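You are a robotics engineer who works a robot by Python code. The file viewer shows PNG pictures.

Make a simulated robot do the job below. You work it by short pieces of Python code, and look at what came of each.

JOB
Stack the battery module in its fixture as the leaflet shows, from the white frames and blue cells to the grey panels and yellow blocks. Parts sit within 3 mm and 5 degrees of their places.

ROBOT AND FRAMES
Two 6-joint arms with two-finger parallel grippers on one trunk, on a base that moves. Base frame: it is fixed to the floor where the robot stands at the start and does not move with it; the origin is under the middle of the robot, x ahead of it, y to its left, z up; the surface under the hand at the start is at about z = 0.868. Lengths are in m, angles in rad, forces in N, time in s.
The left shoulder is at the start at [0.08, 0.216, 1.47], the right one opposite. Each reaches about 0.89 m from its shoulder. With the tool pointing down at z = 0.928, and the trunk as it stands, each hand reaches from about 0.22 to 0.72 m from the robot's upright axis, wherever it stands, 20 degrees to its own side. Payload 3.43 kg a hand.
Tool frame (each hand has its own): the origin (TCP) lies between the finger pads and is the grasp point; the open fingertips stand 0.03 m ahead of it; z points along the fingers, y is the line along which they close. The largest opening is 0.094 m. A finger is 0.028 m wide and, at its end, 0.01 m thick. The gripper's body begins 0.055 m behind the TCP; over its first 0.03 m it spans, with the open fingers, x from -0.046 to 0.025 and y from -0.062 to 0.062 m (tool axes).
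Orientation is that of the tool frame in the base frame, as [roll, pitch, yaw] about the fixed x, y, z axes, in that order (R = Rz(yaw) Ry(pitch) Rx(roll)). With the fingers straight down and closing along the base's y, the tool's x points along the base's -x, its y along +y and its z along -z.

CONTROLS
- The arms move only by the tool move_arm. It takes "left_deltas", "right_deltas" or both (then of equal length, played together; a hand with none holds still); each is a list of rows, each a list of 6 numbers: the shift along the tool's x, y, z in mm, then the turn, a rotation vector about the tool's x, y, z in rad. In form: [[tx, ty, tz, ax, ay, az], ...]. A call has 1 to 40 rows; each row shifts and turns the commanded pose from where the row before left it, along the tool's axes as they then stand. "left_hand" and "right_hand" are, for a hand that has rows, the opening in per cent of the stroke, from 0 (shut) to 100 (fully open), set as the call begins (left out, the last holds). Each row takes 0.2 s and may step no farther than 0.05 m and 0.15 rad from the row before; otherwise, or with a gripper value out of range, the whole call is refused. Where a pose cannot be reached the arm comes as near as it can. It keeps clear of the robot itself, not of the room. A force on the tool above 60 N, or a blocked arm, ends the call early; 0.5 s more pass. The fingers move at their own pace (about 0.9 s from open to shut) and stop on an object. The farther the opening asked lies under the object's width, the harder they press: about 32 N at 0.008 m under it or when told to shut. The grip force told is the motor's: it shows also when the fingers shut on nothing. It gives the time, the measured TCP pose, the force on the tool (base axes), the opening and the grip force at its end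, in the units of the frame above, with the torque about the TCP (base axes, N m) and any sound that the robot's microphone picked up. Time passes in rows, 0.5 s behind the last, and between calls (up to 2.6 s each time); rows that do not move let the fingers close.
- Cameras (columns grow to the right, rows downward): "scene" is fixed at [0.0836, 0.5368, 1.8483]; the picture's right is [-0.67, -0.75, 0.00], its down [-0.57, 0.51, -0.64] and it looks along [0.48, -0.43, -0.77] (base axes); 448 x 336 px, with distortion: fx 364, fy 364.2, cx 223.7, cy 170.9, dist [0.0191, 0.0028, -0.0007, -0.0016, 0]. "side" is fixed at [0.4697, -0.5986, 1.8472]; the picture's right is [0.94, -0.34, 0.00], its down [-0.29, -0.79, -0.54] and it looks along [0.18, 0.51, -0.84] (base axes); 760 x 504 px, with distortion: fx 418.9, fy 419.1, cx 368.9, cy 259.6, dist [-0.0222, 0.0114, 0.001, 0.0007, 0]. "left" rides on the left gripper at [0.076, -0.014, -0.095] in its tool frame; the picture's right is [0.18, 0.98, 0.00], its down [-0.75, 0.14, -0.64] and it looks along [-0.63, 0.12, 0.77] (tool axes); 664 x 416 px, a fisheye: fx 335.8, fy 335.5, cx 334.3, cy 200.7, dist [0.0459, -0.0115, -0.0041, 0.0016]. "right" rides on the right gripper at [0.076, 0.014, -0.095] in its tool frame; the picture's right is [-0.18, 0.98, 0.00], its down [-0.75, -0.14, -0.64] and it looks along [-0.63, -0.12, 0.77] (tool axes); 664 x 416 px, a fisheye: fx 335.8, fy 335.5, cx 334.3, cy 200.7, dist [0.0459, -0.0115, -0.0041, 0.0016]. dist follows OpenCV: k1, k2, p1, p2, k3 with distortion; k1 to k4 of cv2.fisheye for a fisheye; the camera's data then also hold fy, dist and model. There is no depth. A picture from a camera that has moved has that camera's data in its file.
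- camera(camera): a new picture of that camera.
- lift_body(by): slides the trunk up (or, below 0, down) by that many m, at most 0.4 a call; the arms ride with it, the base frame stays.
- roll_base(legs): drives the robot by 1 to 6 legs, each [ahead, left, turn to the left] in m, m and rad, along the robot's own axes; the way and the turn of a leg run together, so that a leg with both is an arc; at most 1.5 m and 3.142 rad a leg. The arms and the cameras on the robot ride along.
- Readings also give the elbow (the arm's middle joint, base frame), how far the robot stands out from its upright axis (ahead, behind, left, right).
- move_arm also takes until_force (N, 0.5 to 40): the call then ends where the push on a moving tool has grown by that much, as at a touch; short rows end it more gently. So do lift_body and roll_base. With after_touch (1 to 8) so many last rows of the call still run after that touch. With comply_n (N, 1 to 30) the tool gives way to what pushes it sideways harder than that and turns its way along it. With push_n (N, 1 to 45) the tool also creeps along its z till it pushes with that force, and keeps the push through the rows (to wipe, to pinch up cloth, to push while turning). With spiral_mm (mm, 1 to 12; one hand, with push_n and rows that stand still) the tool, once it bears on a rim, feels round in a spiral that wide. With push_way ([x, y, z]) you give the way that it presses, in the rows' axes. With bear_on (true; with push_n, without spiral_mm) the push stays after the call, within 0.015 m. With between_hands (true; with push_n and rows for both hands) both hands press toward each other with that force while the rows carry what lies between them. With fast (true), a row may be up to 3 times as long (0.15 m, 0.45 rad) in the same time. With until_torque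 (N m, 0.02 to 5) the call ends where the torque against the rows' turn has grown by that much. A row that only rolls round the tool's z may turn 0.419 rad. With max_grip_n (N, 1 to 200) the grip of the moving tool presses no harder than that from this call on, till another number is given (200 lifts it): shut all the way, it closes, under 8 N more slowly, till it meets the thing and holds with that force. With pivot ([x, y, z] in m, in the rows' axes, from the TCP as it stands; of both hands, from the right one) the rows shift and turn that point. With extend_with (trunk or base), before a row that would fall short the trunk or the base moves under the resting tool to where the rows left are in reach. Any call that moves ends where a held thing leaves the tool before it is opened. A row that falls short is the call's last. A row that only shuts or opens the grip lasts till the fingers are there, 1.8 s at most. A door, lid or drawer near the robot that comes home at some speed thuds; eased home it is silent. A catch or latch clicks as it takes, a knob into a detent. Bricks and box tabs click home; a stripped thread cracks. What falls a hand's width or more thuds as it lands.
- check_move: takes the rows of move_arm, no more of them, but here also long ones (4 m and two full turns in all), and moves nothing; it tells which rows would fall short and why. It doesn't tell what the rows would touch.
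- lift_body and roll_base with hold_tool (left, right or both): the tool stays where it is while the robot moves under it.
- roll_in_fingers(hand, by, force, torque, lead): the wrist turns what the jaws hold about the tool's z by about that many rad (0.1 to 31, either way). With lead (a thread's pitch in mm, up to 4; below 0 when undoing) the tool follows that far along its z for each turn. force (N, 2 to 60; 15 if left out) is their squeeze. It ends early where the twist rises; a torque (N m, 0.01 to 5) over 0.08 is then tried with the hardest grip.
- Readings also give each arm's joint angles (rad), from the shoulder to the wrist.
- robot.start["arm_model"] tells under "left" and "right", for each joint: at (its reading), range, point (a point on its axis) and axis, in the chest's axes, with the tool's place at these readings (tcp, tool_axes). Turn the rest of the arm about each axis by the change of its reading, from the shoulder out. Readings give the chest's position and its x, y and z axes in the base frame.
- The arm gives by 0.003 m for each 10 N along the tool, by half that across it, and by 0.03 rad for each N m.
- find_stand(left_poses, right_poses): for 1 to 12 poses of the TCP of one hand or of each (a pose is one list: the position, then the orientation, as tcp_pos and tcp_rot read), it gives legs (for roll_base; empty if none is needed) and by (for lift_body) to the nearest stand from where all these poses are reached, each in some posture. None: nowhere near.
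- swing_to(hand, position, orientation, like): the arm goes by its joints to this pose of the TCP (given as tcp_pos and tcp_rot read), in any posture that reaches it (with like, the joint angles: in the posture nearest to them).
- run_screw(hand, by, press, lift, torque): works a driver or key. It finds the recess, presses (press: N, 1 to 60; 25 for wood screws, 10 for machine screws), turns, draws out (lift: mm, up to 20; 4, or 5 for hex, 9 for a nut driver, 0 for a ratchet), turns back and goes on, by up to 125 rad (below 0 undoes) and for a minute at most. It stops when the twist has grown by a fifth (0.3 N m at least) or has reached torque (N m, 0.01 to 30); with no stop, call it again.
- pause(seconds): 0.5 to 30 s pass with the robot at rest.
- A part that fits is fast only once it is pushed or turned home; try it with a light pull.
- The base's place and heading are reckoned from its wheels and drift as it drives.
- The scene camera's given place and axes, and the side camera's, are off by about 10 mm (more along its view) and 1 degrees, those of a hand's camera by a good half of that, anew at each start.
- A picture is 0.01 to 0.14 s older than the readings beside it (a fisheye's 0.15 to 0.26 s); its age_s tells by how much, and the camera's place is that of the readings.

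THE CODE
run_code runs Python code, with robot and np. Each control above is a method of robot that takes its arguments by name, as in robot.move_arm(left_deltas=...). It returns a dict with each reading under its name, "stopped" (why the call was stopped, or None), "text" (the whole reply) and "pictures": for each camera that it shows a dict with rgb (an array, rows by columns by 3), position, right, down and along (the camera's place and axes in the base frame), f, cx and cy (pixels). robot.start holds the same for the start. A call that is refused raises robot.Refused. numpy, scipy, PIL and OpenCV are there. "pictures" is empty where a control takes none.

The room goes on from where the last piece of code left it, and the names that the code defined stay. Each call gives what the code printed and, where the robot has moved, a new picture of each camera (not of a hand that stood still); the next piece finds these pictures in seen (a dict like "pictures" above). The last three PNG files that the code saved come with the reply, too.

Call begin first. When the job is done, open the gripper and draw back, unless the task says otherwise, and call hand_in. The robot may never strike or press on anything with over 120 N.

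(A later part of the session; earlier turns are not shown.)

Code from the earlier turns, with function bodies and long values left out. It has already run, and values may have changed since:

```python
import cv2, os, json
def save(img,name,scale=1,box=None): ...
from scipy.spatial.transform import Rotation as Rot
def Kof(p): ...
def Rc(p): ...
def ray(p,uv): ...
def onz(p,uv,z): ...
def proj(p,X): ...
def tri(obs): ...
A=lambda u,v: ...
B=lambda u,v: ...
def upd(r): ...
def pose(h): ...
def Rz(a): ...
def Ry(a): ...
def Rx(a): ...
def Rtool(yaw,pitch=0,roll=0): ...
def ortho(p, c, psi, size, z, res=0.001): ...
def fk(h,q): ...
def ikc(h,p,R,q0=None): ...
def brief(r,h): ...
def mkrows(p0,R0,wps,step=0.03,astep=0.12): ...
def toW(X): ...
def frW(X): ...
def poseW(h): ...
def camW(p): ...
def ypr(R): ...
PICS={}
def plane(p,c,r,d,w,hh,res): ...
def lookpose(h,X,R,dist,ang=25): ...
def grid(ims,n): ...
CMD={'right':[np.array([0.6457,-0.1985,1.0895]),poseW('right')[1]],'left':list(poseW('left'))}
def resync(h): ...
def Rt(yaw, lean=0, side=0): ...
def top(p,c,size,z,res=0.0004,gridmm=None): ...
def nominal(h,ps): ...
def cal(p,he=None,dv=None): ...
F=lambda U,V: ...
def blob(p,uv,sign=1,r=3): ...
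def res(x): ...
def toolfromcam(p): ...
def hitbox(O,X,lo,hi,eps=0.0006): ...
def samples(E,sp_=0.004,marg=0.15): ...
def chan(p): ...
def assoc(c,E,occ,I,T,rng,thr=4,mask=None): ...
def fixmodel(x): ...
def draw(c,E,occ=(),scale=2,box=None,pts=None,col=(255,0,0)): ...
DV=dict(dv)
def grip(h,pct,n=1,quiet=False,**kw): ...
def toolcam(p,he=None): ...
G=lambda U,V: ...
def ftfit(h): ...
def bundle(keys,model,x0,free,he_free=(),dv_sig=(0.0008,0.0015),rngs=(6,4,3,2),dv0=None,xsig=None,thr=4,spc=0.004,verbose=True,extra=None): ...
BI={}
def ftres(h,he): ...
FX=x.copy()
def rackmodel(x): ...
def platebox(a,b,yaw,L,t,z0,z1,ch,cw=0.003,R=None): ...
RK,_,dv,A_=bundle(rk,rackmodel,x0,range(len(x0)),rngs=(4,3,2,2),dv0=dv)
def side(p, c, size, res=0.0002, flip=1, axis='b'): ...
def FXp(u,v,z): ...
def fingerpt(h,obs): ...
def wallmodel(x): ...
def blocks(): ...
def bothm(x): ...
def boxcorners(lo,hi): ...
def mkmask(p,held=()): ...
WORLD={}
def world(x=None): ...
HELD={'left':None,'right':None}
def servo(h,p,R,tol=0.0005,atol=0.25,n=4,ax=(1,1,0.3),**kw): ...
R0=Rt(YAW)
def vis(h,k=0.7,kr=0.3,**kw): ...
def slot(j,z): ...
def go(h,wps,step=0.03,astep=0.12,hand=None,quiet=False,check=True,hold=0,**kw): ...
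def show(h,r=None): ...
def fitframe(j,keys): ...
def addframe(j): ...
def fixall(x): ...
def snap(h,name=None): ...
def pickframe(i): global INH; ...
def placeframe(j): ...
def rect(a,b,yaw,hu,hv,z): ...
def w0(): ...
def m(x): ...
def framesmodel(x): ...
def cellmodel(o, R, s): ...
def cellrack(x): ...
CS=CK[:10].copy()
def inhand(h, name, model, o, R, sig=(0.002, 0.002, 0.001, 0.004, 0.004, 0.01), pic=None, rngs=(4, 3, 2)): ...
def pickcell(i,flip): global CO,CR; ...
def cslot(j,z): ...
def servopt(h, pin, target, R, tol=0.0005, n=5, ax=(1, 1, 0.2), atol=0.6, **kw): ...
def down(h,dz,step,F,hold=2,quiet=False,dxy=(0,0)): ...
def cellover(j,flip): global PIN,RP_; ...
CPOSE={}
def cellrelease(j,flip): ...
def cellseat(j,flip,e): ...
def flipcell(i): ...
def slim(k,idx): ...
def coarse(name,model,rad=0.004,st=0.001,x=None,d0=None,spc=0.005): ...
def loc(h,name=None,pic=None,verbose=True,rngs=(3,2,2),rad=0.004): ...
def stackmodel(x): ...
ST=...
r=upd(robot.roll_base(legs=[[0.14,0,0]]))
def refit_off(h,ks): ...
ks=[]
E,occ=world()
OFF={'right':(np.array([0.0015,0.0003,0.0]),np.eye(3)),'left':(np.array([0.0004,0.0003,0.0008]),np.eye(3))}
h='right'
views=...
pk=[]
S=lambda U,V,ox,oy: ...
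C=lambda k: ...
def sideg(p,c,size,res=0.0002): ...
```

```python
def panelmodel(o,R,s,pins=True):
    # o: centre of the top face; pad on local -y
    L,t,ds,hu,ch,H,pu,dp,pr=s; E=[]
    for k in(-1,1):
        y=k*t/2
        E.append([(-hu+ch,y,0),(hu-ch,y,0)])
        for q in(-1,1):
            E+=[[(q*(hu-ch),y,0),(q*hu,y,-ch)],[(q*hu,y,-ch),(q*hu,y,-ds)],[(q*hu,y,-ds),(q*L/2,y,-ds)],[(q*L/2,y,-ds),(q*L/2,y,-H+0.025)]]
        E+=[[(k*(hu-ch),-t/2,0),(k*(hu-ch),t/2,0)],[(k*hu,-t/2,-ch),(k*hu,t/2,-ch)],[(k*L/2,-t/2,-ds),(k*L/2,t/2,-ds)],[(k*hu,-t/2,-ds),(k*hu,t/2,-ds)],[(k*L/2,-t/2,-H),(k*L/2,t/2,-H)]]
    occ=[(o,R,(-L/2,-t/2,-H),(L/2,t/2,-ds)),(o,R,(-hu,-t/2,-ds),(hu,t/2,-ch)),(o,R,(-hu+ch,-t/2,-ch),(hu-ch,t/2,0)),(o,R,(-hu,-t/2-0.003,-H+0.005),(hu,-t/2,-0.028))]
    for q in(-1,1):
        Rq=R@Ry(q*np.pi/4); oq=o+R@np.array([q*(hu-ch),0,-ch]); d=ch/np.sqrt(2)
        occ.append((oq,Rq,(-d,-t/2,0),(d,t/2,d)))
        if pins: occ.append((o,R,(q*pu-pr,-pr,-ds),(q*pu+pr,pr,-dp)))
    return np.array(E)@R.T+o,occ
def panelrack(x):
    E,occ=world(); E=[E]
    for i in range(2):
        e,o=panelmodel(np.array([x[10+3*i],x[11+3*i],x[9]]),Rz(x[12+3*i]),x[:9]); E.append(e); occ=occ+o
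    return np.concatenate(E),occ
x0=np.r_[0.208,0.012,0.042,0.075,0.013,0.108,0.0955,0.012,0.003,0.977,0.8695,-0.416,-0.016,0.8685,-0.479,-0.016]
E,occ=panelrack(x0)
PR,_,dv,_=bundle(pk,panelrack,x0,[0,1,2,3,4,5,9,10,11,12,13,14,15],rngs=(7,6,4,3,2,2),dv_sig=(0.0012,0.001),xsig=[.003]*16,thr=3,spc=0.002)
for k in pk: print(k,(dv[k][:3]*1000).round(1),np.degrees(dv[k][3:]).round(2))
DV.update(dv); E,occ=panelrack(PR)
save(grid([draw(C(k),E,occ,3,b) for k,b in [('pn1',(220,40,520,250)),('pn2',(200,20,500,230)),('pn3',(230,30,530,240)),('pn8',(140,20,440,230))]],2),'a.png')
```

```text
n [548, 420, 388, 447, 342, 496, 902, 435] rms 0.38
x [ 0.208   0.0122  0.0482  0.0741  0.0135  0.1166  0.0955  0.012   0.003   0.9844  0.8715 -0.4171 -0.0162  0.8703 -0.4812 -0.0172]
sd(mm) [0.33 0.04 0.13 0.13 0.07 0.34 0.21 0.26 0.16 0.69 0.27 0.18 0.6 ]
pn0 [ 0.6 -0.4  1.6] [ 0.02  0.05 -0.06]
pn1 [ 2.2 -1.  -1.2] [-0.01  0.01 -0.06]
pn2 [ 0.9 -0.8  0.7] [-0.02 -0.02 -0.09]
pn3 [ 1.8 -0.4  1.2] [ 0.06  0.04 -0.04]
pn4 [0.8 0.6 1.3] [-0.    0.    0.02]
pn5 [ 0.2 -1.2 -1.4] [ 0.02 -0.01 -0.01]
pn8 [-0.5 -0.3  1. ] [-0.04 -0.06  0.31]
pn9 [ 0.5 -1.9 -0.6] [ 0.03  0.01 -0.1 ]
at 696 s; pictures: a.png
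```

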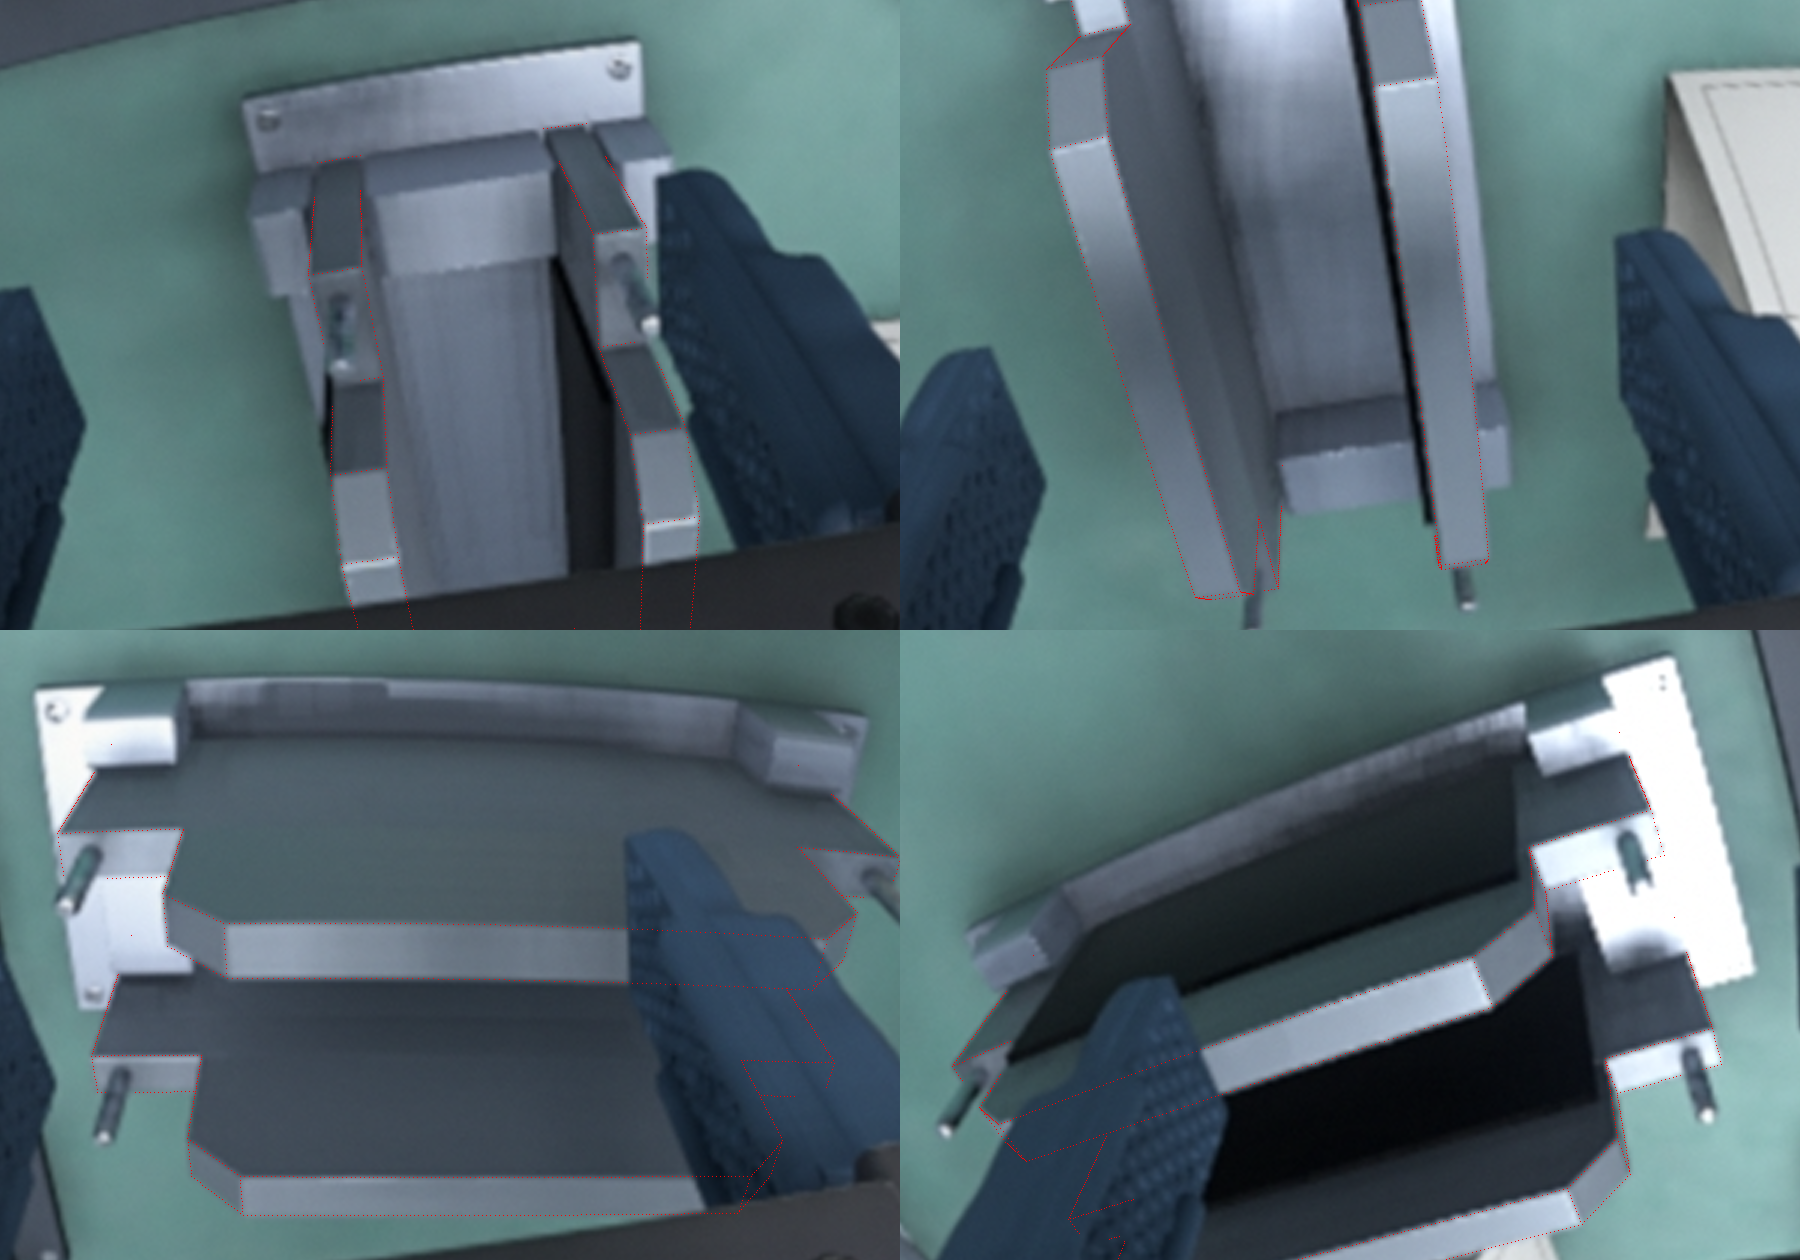

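```python
PS=PR[:9].copy(); PZ=PR[9]; PP={'A':PR[10:13].copy(),'B':PR[13:16].copy()}
print('pad corner',*tri([(C('pn8'),(372,176.7)),(C('pn1'),(422.3,172.7))]))
for k in PP: WORLD['pan'+k]=panelmodel(np.array([PP[k][0],PP[k][1],PZ]),Rz(PP[k][2]),PS)
pm=lambda o,R:panelmodel(o,R,PS)
def pickpanel(k,yaw):
    global PO,PRo
    h='right'; a,b,y=PP[k]; R=Rt(np.degrees(y)+yaw)
    go(h,[((a,b,1.06),R)],hand=30,quiet=True,hold=3); vis(h)
    go(h,[((a,b,1.03),R)],hold=3,quiet=True)
    tp,tR=servo(h,(a,b,1.03),R,tol=0.001,n=2,pic='c.png')
    assert abs(tp[1]-b)<0.003
    r=go(h,[((a,b,PZ+0.007),R)],step=0.005,until_force=8,hold=2,quiet=True); assert not r['stopped']
    tp,tR=servo(h,(a,b,PZ+0.007),R,tol=0.0008,n=3,ax=(1,1,0.7))
    r=grip(h,0,4); assert 0.010<r['right_finger_gap']<0.0135
    tp,tR=loc(h,'pg'+k,pic='a.png')
    PO=tR.T@(np.array([a,b,PZ])-tp); PRo=tR.T@Rz(y); print('  in hand',PO,np.degrees(Rot.from_matrix(R.T@Rz(y)@PRo.T).as_rotvec()).round(2))
    inhand(h,'pg'+k,pm,PO,PRo)
    del WORLD['pan'+k]
    HELD[h]=[((-0.105,-0.009,PO[2]+0.018),(0.105,0.009,PO[2]+0.117)),((-0.075,-0.009,PO[2]),(0.075,0.009,PO[2]+0.117))]
    p=CMD[h][0]
    r=go(h,[(p+[0,0,0.03],None)],step=0.005,until_force=20,hold=3); assert not r['stopped']
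    r=go(h,[((p[0],p[1],1.05),None)],step=0.015,hold=3)
    snap(h,'pl'+k); return inhand(h,'pl'+k,pm,PO,PRo,pic='b.png')
go('right',[((0.80,-0.49,1.07),Rt(0)),((0.84,-0.49,1.07),Rt(-90)),((0.87,-0.481,1.07),Rt(-180.5))],quiet=True)
PO2,PR2=pickpanel('B',-180)
```

```text
pad corner [ 0.8005 -0.4228  0.9542] [array([ 0.3, -1. ]), array([0.8, 0.8])]
  loc L219 n=730 rms=0.36 sc=[6.09 5.91] pos=[ 0.8713 -0.4808  1.0601] ypr=[178.84   0.08  -0.26] dcam=[0.2 0.  1.6] [0.01 0.01 0.01] -cmd=[0.9 0.4 0.1] sd=[0.27 0.08 0.25]
  servo 0 e=[ 0.4  0.5 -0.9] er=[0.06 0.01 0.15] n=703 rms=0.38 sd=[0.19 0.07 0.19]
  servo 0 e=[ 0.4 -0.2 -0.1] er=[ 0.05 -0.01  0.18] n=650 rms=0.39 sd=[0.1  0.07 0.15]
t=708.7 r W=[ 0.8695 -0.4814  0.9901] ypr=[179.1  -0.    0. ] F=[-0.6  0.3 -0.4] T=[-0.01 -0.02 -0.1 ] gap=0.0118 gf=31.8 q6,7=[-1.433, 2.896]
  loc pgB n=629 rms=0.40 sc=[6.29 5.93] pos=[ 0.8706 -0.4816  0.991 ] ypr=[179.12   0.01  -0.06] dcam=[ 0.5 -1.1 -0.4] [ 0.03  0.03 -0.02] -cmd=[ 0.  -0.2 -0.4] sd=[0.1  0.08 0.16]
  in hand [-0.0003 -0.0004  0.0066] [ 0.06 -0.01 -0.1 ]
  inhand n 54 rms 0.33 d mm [-0.96  0.07  0.08] deg [-0.05 -0.05  0.04]
t=711.3 r W=[ 0.8682 -0.4804  1.0218] ypr=[179.3   0.1   0. ] F=[-0.6  0.1 -6.3] T=[ 0.01 -0.03 -0.01] gap=0.0118 gf=31.8 q6,7=[-1.573, 2.896]
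t=712.4 r W=[ 0.8688 -0.4813  1.0504] ypr=[179.3   0.1   0. ] F=[ 1.5  0.4 -6.4] T=[0.01 0.01 0.  ] gap=0.0118 gf=32.5 q6,7=[-1.67, 2.894]
  inhand n 54 rms 0.32 d mm [-0.96 -0.06  0.08] deg [-0.05 -0.05  0.11]
at 712 s; pictures: scene, right, side, c.png, a.png, b.png
```

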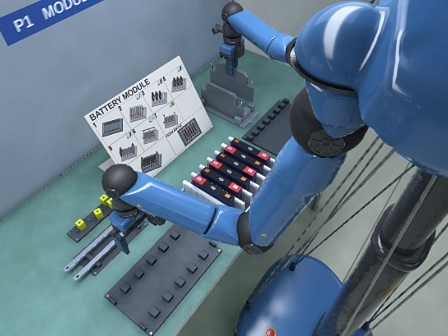

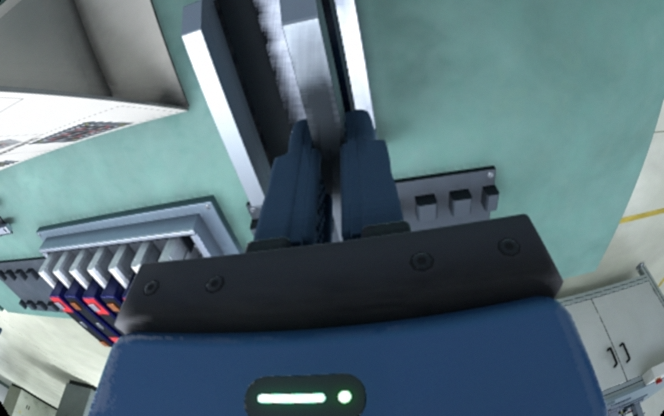

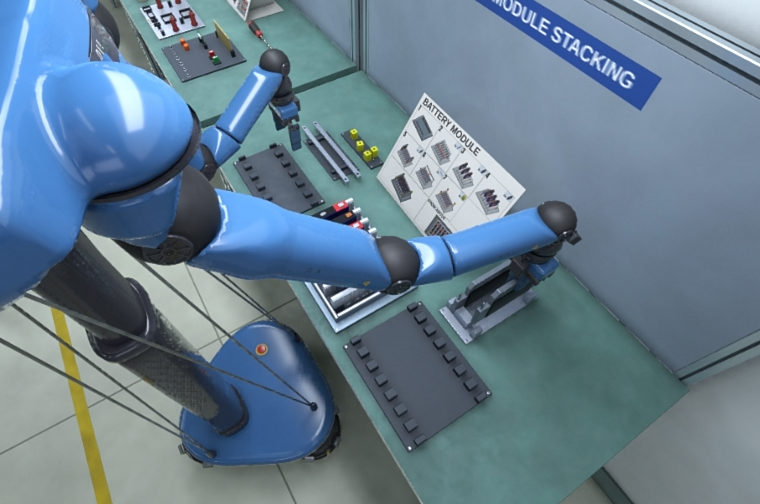

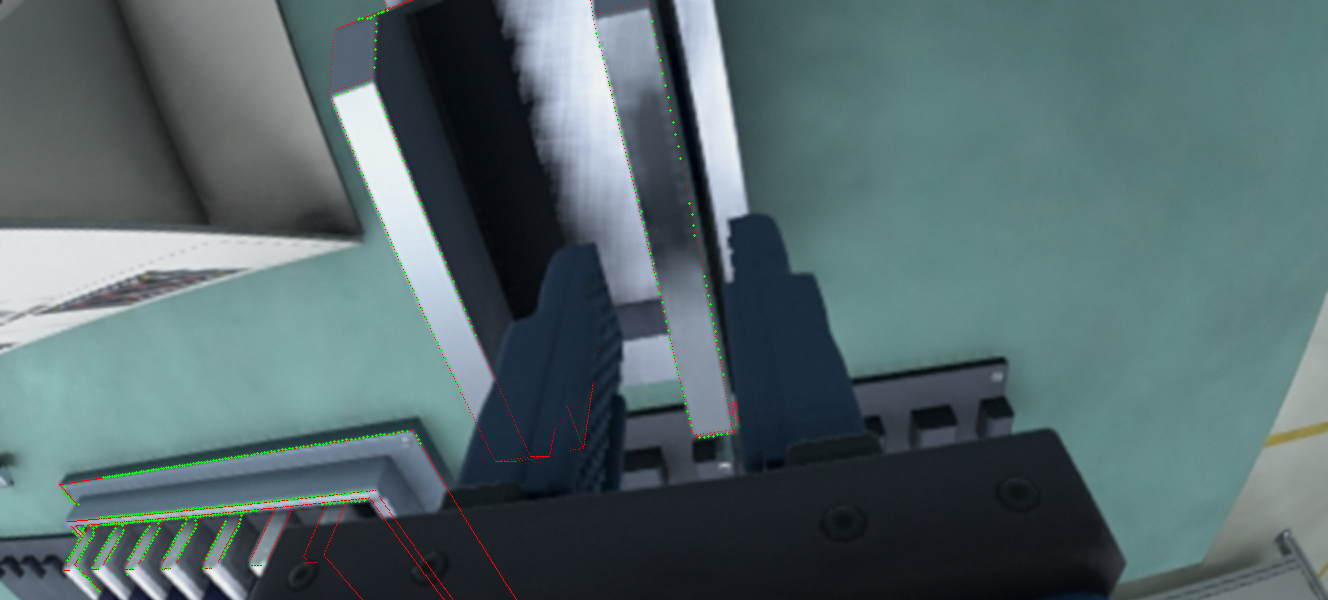

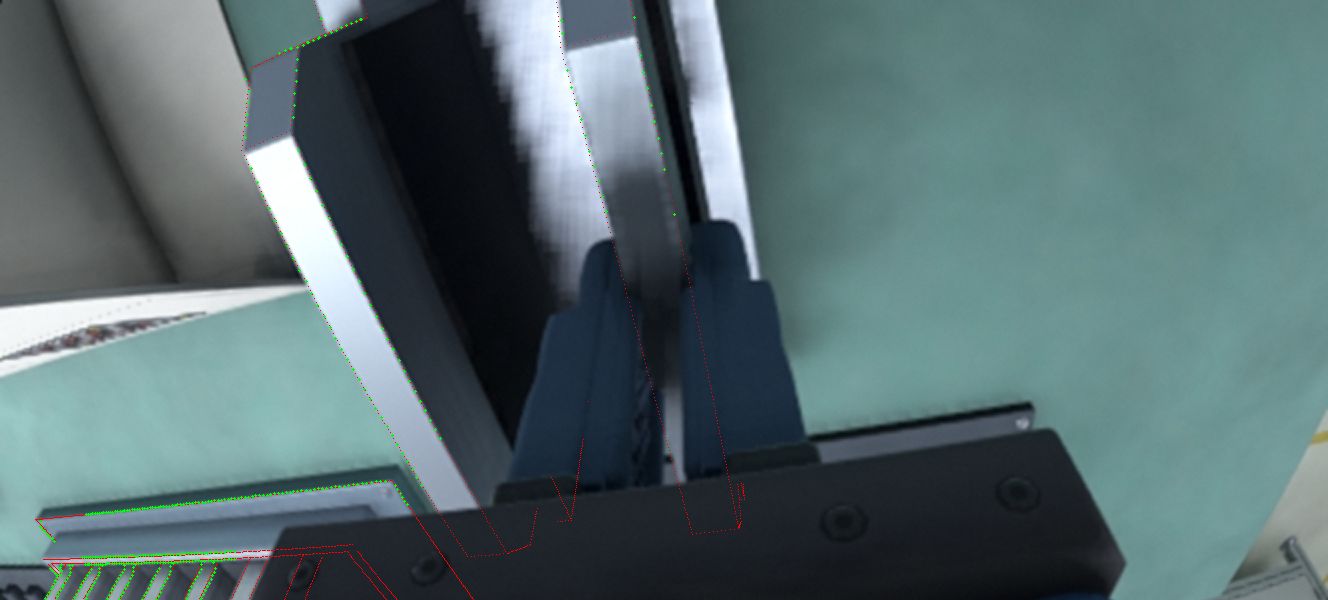

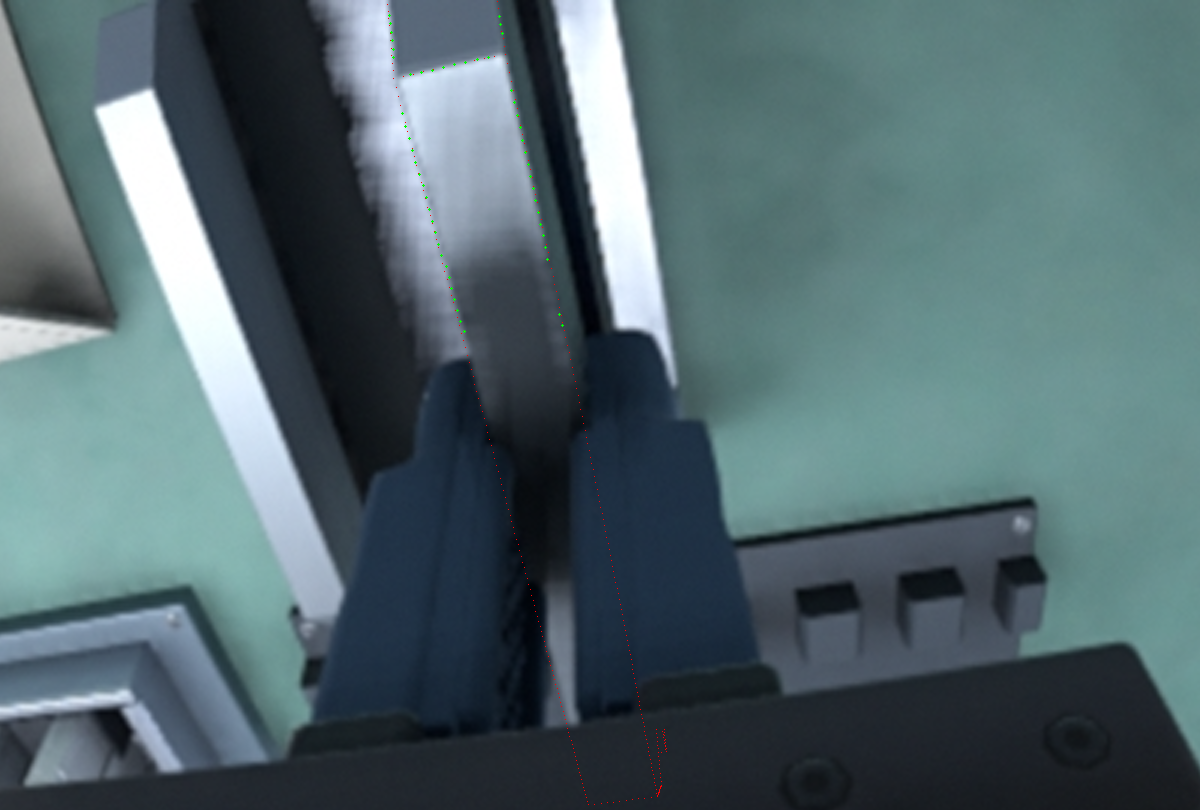

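```python
h='right'
PO=np.array([-0.001,-0.0003,0.0066]); PRo=PR2; PIN=PO+PRo@np.array([0,0,-PS[5]]); print(PIN)
go(h,[((0.82,-0.52,1.05),Rt(-181)),((0.63,-0.53,1.036),Rt(-181))],step=0.02)
go(h,[((0.63,-0.53,1.036),Rt(-90)),((0.63,-0.53,1.036),R0)],astep=0.1)
RP_=Rz(FX[2]+np.pi)@PRo.T; print(np.degrees(ypr(RP_)))
t=FXp(0,-0.185,0.910)-RP_@PIN
go(h,[(t,RP_)],step=0.02,hold=3)
tp,tR=vis(h,pic='a.png'); print(tp+tR@PIN-FXp(0,-0.185,0.910))
inhand(h,BI['last'],pm,PO,PRo)
# the empty slot, from the early pictures
save(grid([top(C(k),FXp(u,v,0),(0.06,0.05),z,0.0001,5) for k,u,v,z in [('fr3',-0.09,-0.138,0.9005),('fr4',-0.09,-0.138,0.9005),('fl3',0.09,-0.138,0.9005),('sc3',0.09,-0.138,0.8736),('sc2',-0.09,-0.138,0.8736),('ol2',0.09,0.138,0.8736)]],3),'b.png')
print(FXp(-0.09,-0.1412,0),FXp(0.09,-0.1412,0),FXp(0.09,0.1412,0))
```

```text
[-0.0011 -0.0001  0.1232]
t=715.8 r W=[ 0.6284 -0.5309  1.0373] ypr=[179.3  -0.    0. ] F=[ 0.4  0.  -6.1] T=[ 0.03 -0.04  0.01] gap=0.0118 gf=32.2 q6,7=[-1.979, 2.608]
t=722.6 r W=[ 0.6276 -0.5301  1.035 ] ypr=[-0.7  0.1 -0.1] F=[ 0.3  0.1 -6.4] T=[-0.02  0.01  0.  ] gap=0.0118 gf=32.2 q6,7=[-1.974, -0.529]
[-0.7165 -0.0397 -0.1117]
t=725.7 r W=[ 0.6084 -0.3079  1.0329] ypr=[-0.5 -0.  -0.1] F=[-0.8  0.5 -7. ] T=[-0.02  0.04 -0.02] gap=0.0118 gf=32.4 q6,7=[-1.998, 0.077]
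  loc L223 n=420 rms=0.39 sc=[7.1  6.61] pos=[ 0.6096 -0.3072  1.0329] ypr=[-0.52 -0.03 -0.08] dcam=[ 1.  -1.   0.1] [-0.01 -0.01 -0.  ] -cmd=[-2.5  1.8 -0.4] sd=[0.15 0.09 0.16]
[-0.0025  0.0018 -0.0003]
  inhand n 58 rms 0.32 d mm [-0.17 -0.01  0.11] deg [-0.04 -0.06 -0.04]
[ 0.5238 -0.2641  0.    ] [ 0.7038 -0.267   0.    ] [0.7084 0.0154 0.    ]
at 726 s; pictures: scene, right, side, a.png, b.png
```

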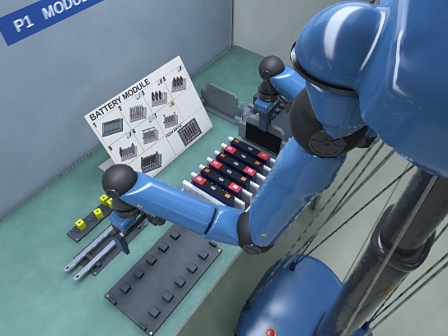

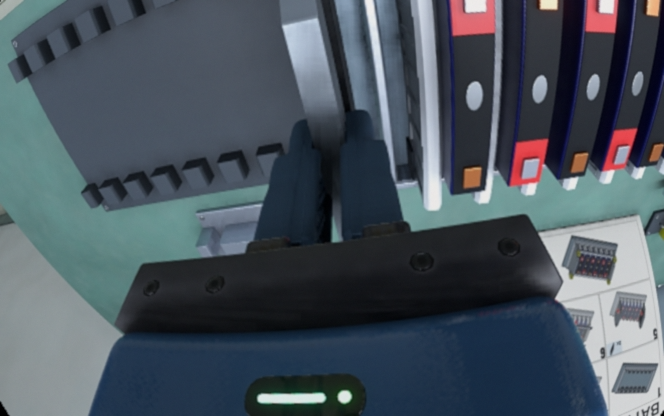

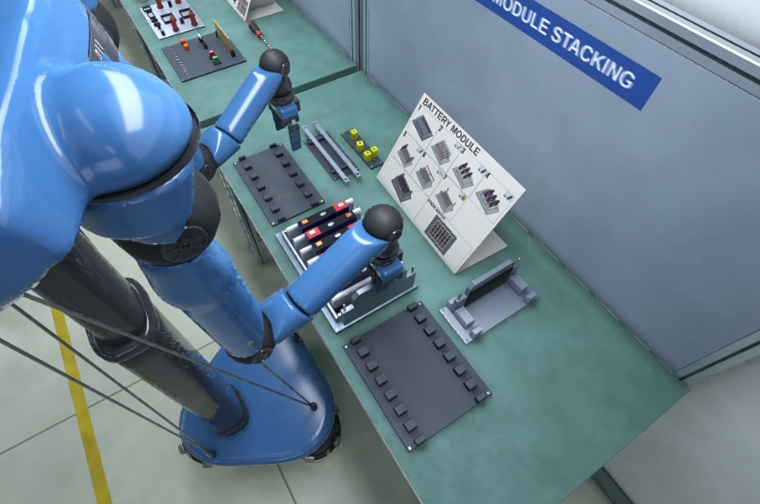

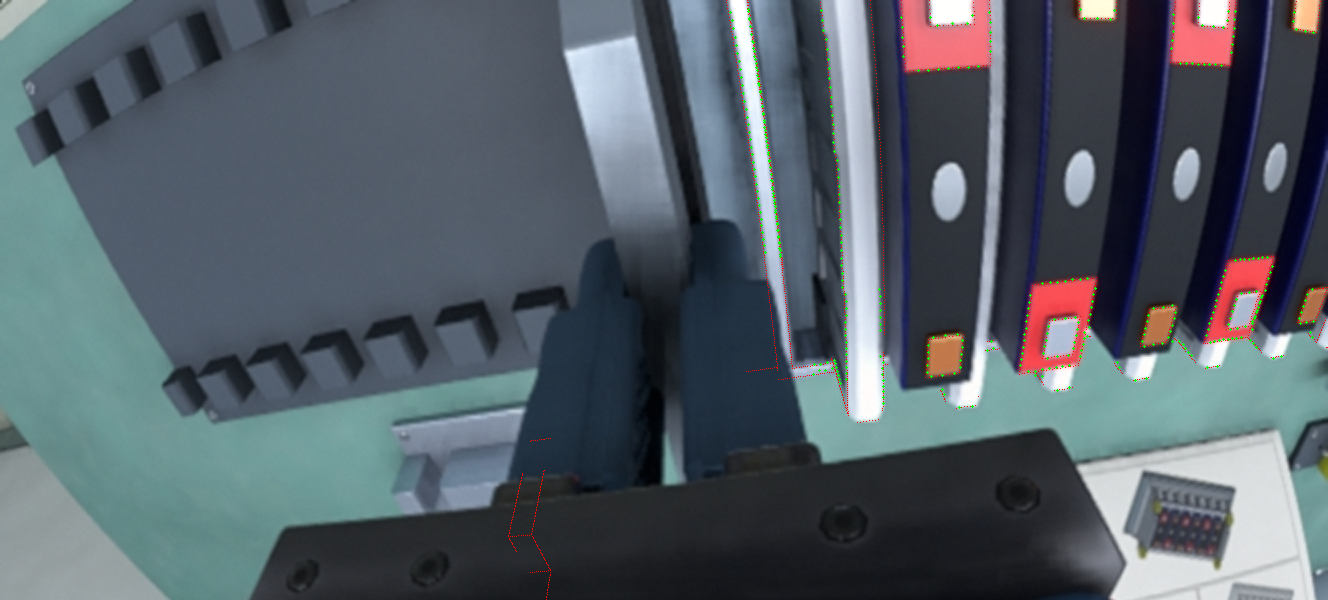

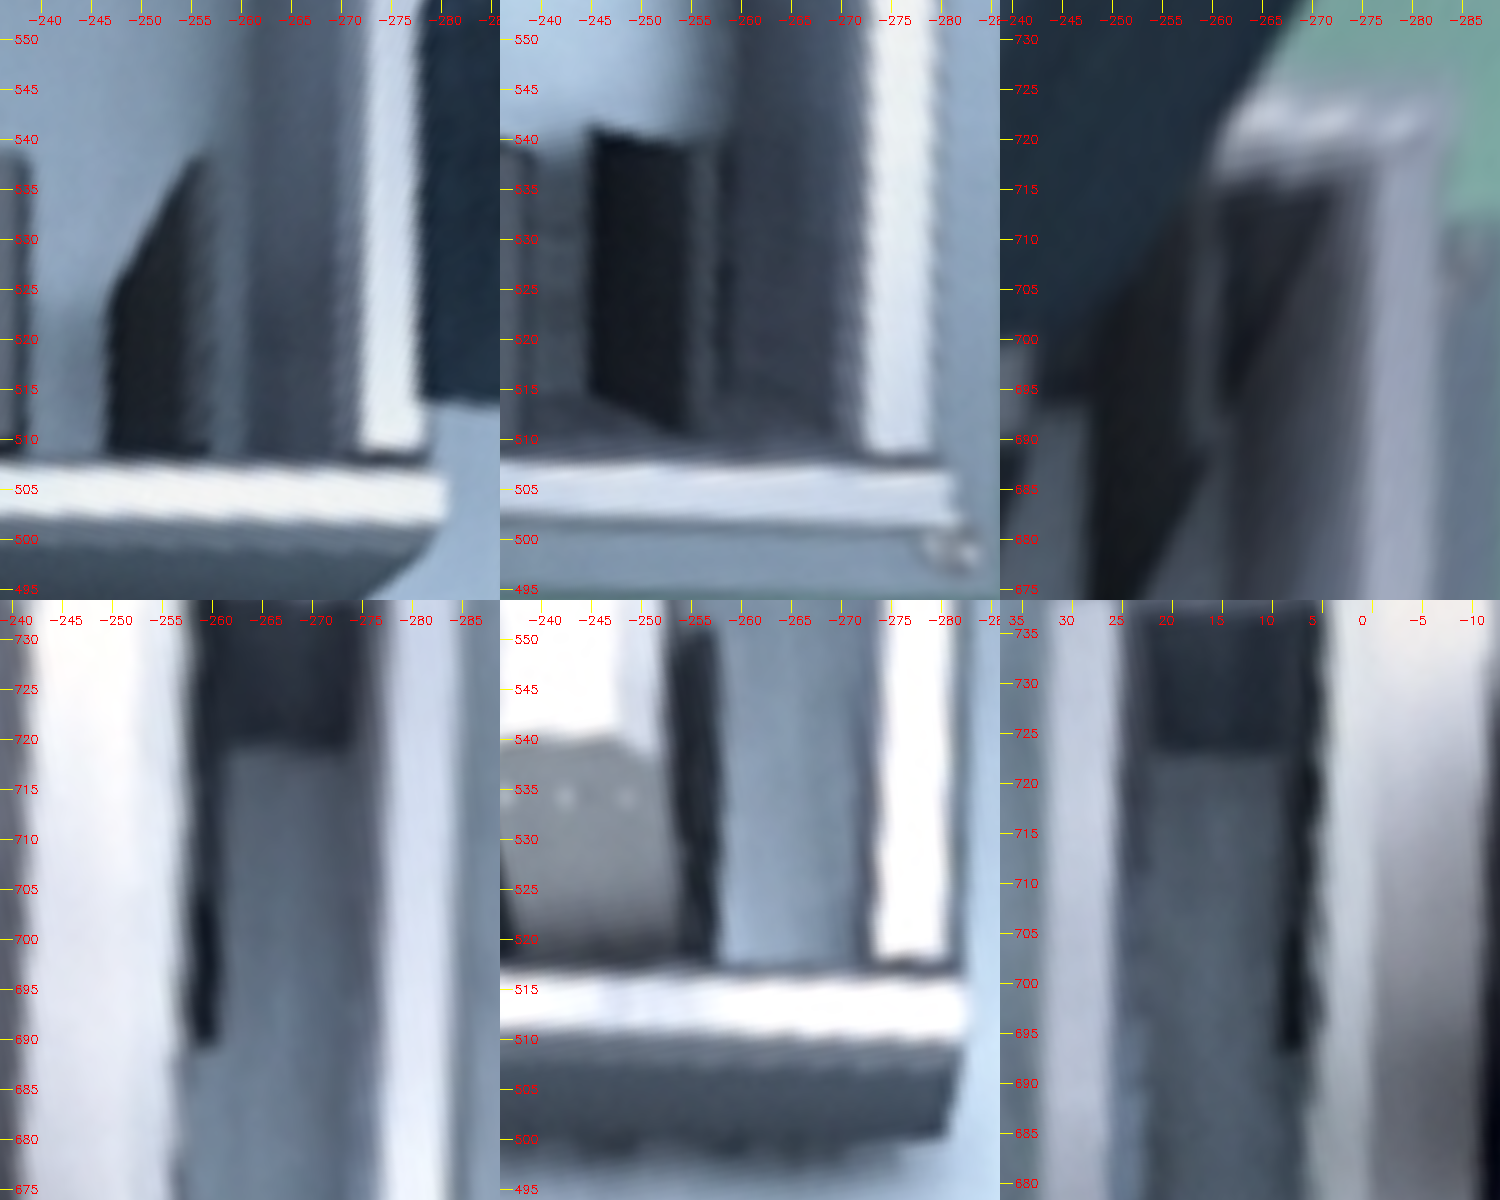

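```python
def panelinto(sgn):
    h='right'
    tg=FXp(0,sgn*0.1442,0.908)
    r=go(h,[(tg-RP_@PIN,RP_)],step=0.005,hold=3,until_force=6); assert not r['stopped']
    tp,tR,e=servopt(h,PIN,FXp(0,sgn*0.1421,0.906),RP_,tol=0.0006,n=6,atol=0.45,pic='a.png')
    r=down(h,0.014+e[2],0.001,6)
    if r['stopped']:
        tp,tR=loc(h); print('  bottom',tp+tR@PIN,'target',FXp(0,sgn*0.1412,0)); raise RuntimeError('caught')
    r=down(h,0.013,0.003,10,dxy=(0,-sgn*0.0007)); assert not r['stopped']
    tp,tR,e=servopt(h,PIN,FXp(0,sgn*0.1412,FX[3]+0.005),RP_,tol=0.0007,n=1,atol=1.0)
    r=down(h,0.014,0.001,9); assert r['stopped']
    tp,tR=loc(h,verbose=False); e=tp+tR@PIN-FXp(0,sgn*0.1412,FX[3]); print('  seat e',(e*1000).round(1),'ang',np.degrees(Rot.from_matrix(tR@RP_.T).as_rotvec()).round(2))
panelinto(-1)
```

```text
t=728.1 r W=[ 0.6124 -0.269   1.0322] ypr=[-0.5 -0.  -0.1] F=[ 0.  -0.4 -7. ] T=[ 0.02 -0.   -0.01] gap=0.0118 gf=31.8 q6,7=[-1.991, 0.195]
  pt 0 e=[-0.1 -2.7  2.2] er=[-0.13 -0.08  0.26] n=324 rms=0.35 sd=[0.13 0.08 0.18] F=[ 0.  -0.4 -7. ]
  pt 1 e=[-0.8 -0.6  0.1] er=[-0.1  -0.07  0.22] n=326 rms=0.35 sd=[0.13 0.08 0.18] F=[ 0.4 -0.1 -7.2]
  pt 2 e=[-0.  -1.  -0.3] er=[-0.1  -0.07  0.22] n=320 rms=0.35 sd=[0.13 0.08 0.18] F=[ 0.7  0.  -7.3]
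  pt 3 e=[-0.3  0.5  0.7] er=[-0.14 -0.05  0.21] n=310 rms=0.35 sd=[0.13 0.09 0.19] F=[ 0.1  0.5 -7.6]
t=734.4 r W=[ 0.612  -0.2642  1.0151] ypr=[-0.6  0.3 -0.4] F=[ 1.6 -0.1 -6.5] T=[-0.01 -0.15 -0.08] gap=0.0118 gf=32.6 q6,7=[-1.937, 0.211]
t=736.0 r W=[ 0.6124 -0.2662  1.0031] ypr=[-0.6  0.1 -0.3] F=[ 0.1 -1.4 -7.2] T=[-0.08 -0.05 -0.1 ] gap=0.0118 gf=32.3 q6,7=[-1.897, 0.213]
  pt 0 e=[ 0.5  0.  -0.1] er=[-0.18 -0.21  0.02] n=222 rms=0.36 sd=[0.12 0.07 0.16] F=[ 0.1 -1.4 -7.2]
t=738.5 r W=[ 0.6135 -0.265   0.9965] ypr=[-0.5  0.2 -0.3] F=[ 0.  -0.7 -4.3] T=[-0.05 -0.19 -0.08] gap=0.0118 gf=32.0 q6,7=[-1.88, 0.209] STOP: stopped in row 10 (right hand): touch
  seat e [ 1.5 -0.1 -0.2] ang [-0.14 -0.11  0.12]
at 739 s; pictures: scene, right, side, a.png
```

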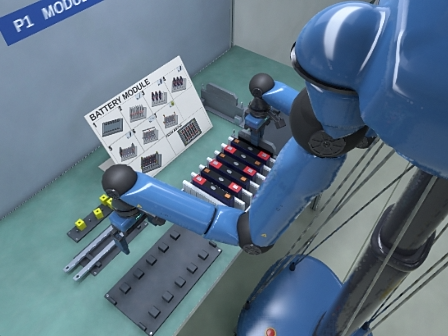

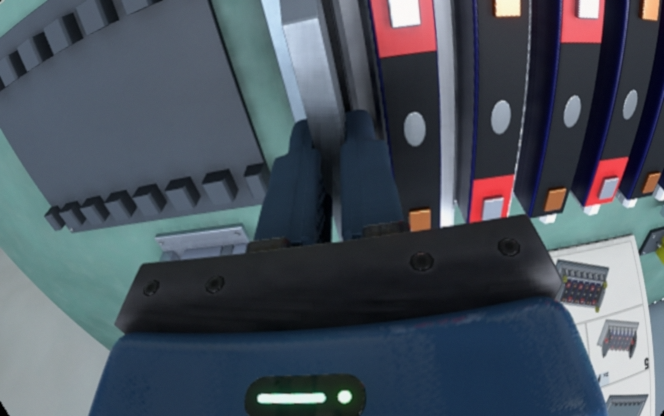

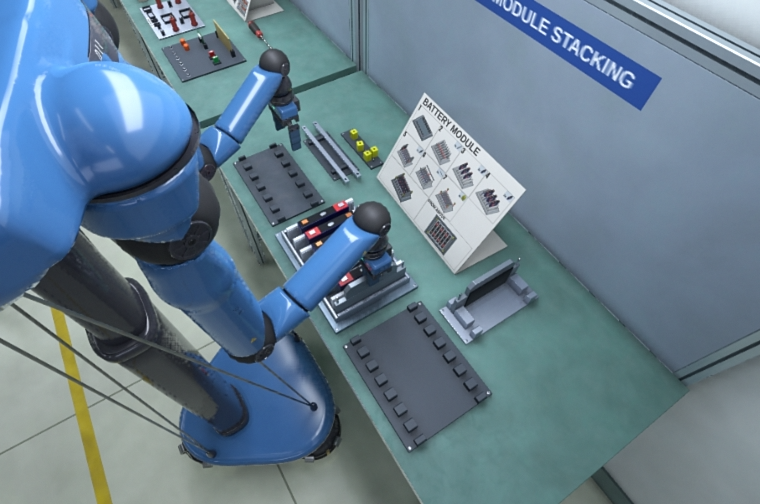

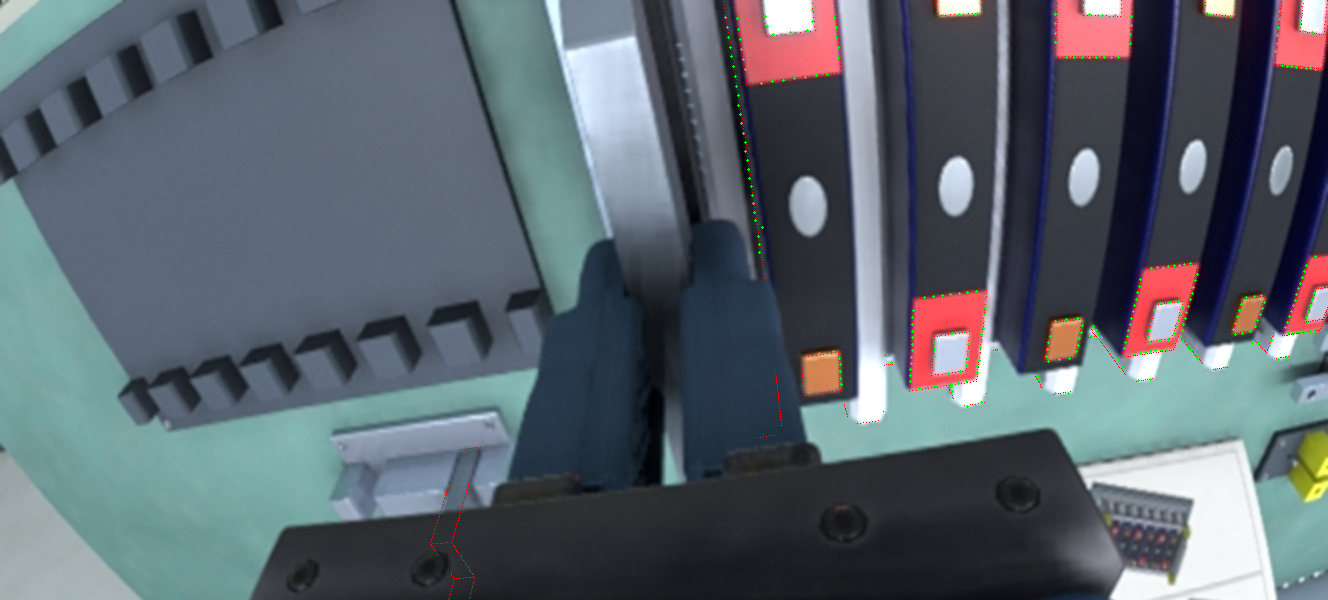

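```python
h='right'
grip(h,22,3); HELD[h]=None
r=down(h,-0.038,0.005,6,hold=2); assert not r['stopped']
WORLD['endR']=(np.zeros((0,2,3)),panelmodel(FXp(0.0005,-0.1412,FX[3]+PS[5]),Rz(FX[2]+np.pi),PS)[1])
tp,tR=vis(h); assert tp[2]>1.028
go(h,[((0.62,-0.34,1.036),R0)],quiet=True,hold=3,hand=30); loc(h,'eR0')
go(h,[((0.80,-0.40,1.065),R0)],quiet=True)
PO2,PR2=pickpanel('A',0)
```

```text
t=739.7 r W=[ 0.6128 -0.2645  0.9966] ypr=[-0.5  0.2 -0.3] F=[ 0.7  0.5 -0.7] T=[ 0.04 -0.06  0.  ] gap=0.021 gf=0.1 q6,7=[-1.878, 0.213]
t=742.6 r W=[ 0.6113 -0.2653  1.0347] ypr=[-0.5  0.1 -0.3] F=[-0.5 -0.7  0.2] T=[0.01 0.03 0.  ] gap=0.021 gf=0.0 q6,7=[-2.002, 0.209]
  loc L230 n=366 rms=0.36 sc=[6.81 6.6 ] pos=[ 0.6119 -0.2651  1.0354] ypr=[-0.68  0.06 -0.34] dcam=[-0.4 -0.7  0.7] [-0.05  0.01 -0.06] -cmd=[-0.9  0.3  0.9] sd=[0.13 0.09 0.14]
  loc eR0 n=288 rms=0.33 sc=[6.73 6.46] pos=[ 0.6236 -0.3395  1.035 ] ypr=[-0.64  0.09  0.  ] dcam=[ 0.9 -1.2 -0.2] [-0.01  0.   -0.  ] -cmd=[ 3.6  0.5 -1. ] sd=[0.2  0.13 0.2 ]
  loc L232 n=48 rms=0.23 sc=[3.04 2.99] pos=[ 0.8705 -0.4159  1.0624] ypr=[-0.68 -0.03 -0.06] dcam=[ 1. -1.  1.] [-0. -0. -0.] -cmd=[-1.   1.2  2.4] sd=[1.1  0.16 1.3 ]
  servo 0 e=[ 0.3 -0.6 -0.7] er=[-0.07 -0.12  0.23] n=66 rms=0.26 sd=[0.97 0.13 1.02]
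  servo 0 e=[ 0.1 -1.4 -0.3] er=[-0.11  0.08 -0.34] n=57 rms=0.23 sd=[0.17 0.11 0.78]
  servo 1 e=[0.5 0.8 0.6] er=[-0.1   0.02 -0.35] n=58 rms=0.24 sd=[0.17 0.12 0.81]
t=752.6 r W=[ 0.8715 -0.417   0.9904] ypr=[-1.1  0.1 -0.1] F=[ 2.1 -0.4  2.1] T=[-0.04  0.09  0.06] gap=0.012 gf=32.3 q6,7=[-1.487, -0.133]
  loc pgA n=27 rms=0.34 sc=[4.76 4.82] pos=[ 0.8716 -0.4167  0.9925] ypr=[-1.03 -0.01 -0.11] dcam=[-0.1  0.2  2.2] [-0.  0. -0.] -cmd=[-0.2 -0.1  0.6] sd=[0.2  0.18 1.14]
  in hand [ 0.0001 -0.0004  0.0081] [0.11 0.01 0.1 ]
  inhand n 53 rms 0.30 d mm [-0.01  0.11  0.05] deg [-0.03 -0.03 -0.16]
t=755.2 r W=[ 0.8707 -0.4152  1.0194] ypr=[-1.2 -0.1 -0. ] F=[-0.2  0.  -5.5] T=[-0.   -0.06 -0.02] gap=0.012 gf=32.3 q6,7=[-1.604, -0.129]
t=756.3 r W=[ 0.8726 -0.418   1.0489] ypr=[-1.2 -0.1  0.1] F=[ 0.4 -1.1 -7.7] T=[ 0.02 -0.05  0.  ] gap=0.012 gf=32.0 q6,7=[-1.695, -0.133]
  inhand n 52 rms 0.26 d mm [0.01 0.11 0.04] deg [-0.03 -0.03 -0.1 ]
at 756 s; pictures: scene, right, side, c.png, a.png, b.png
```

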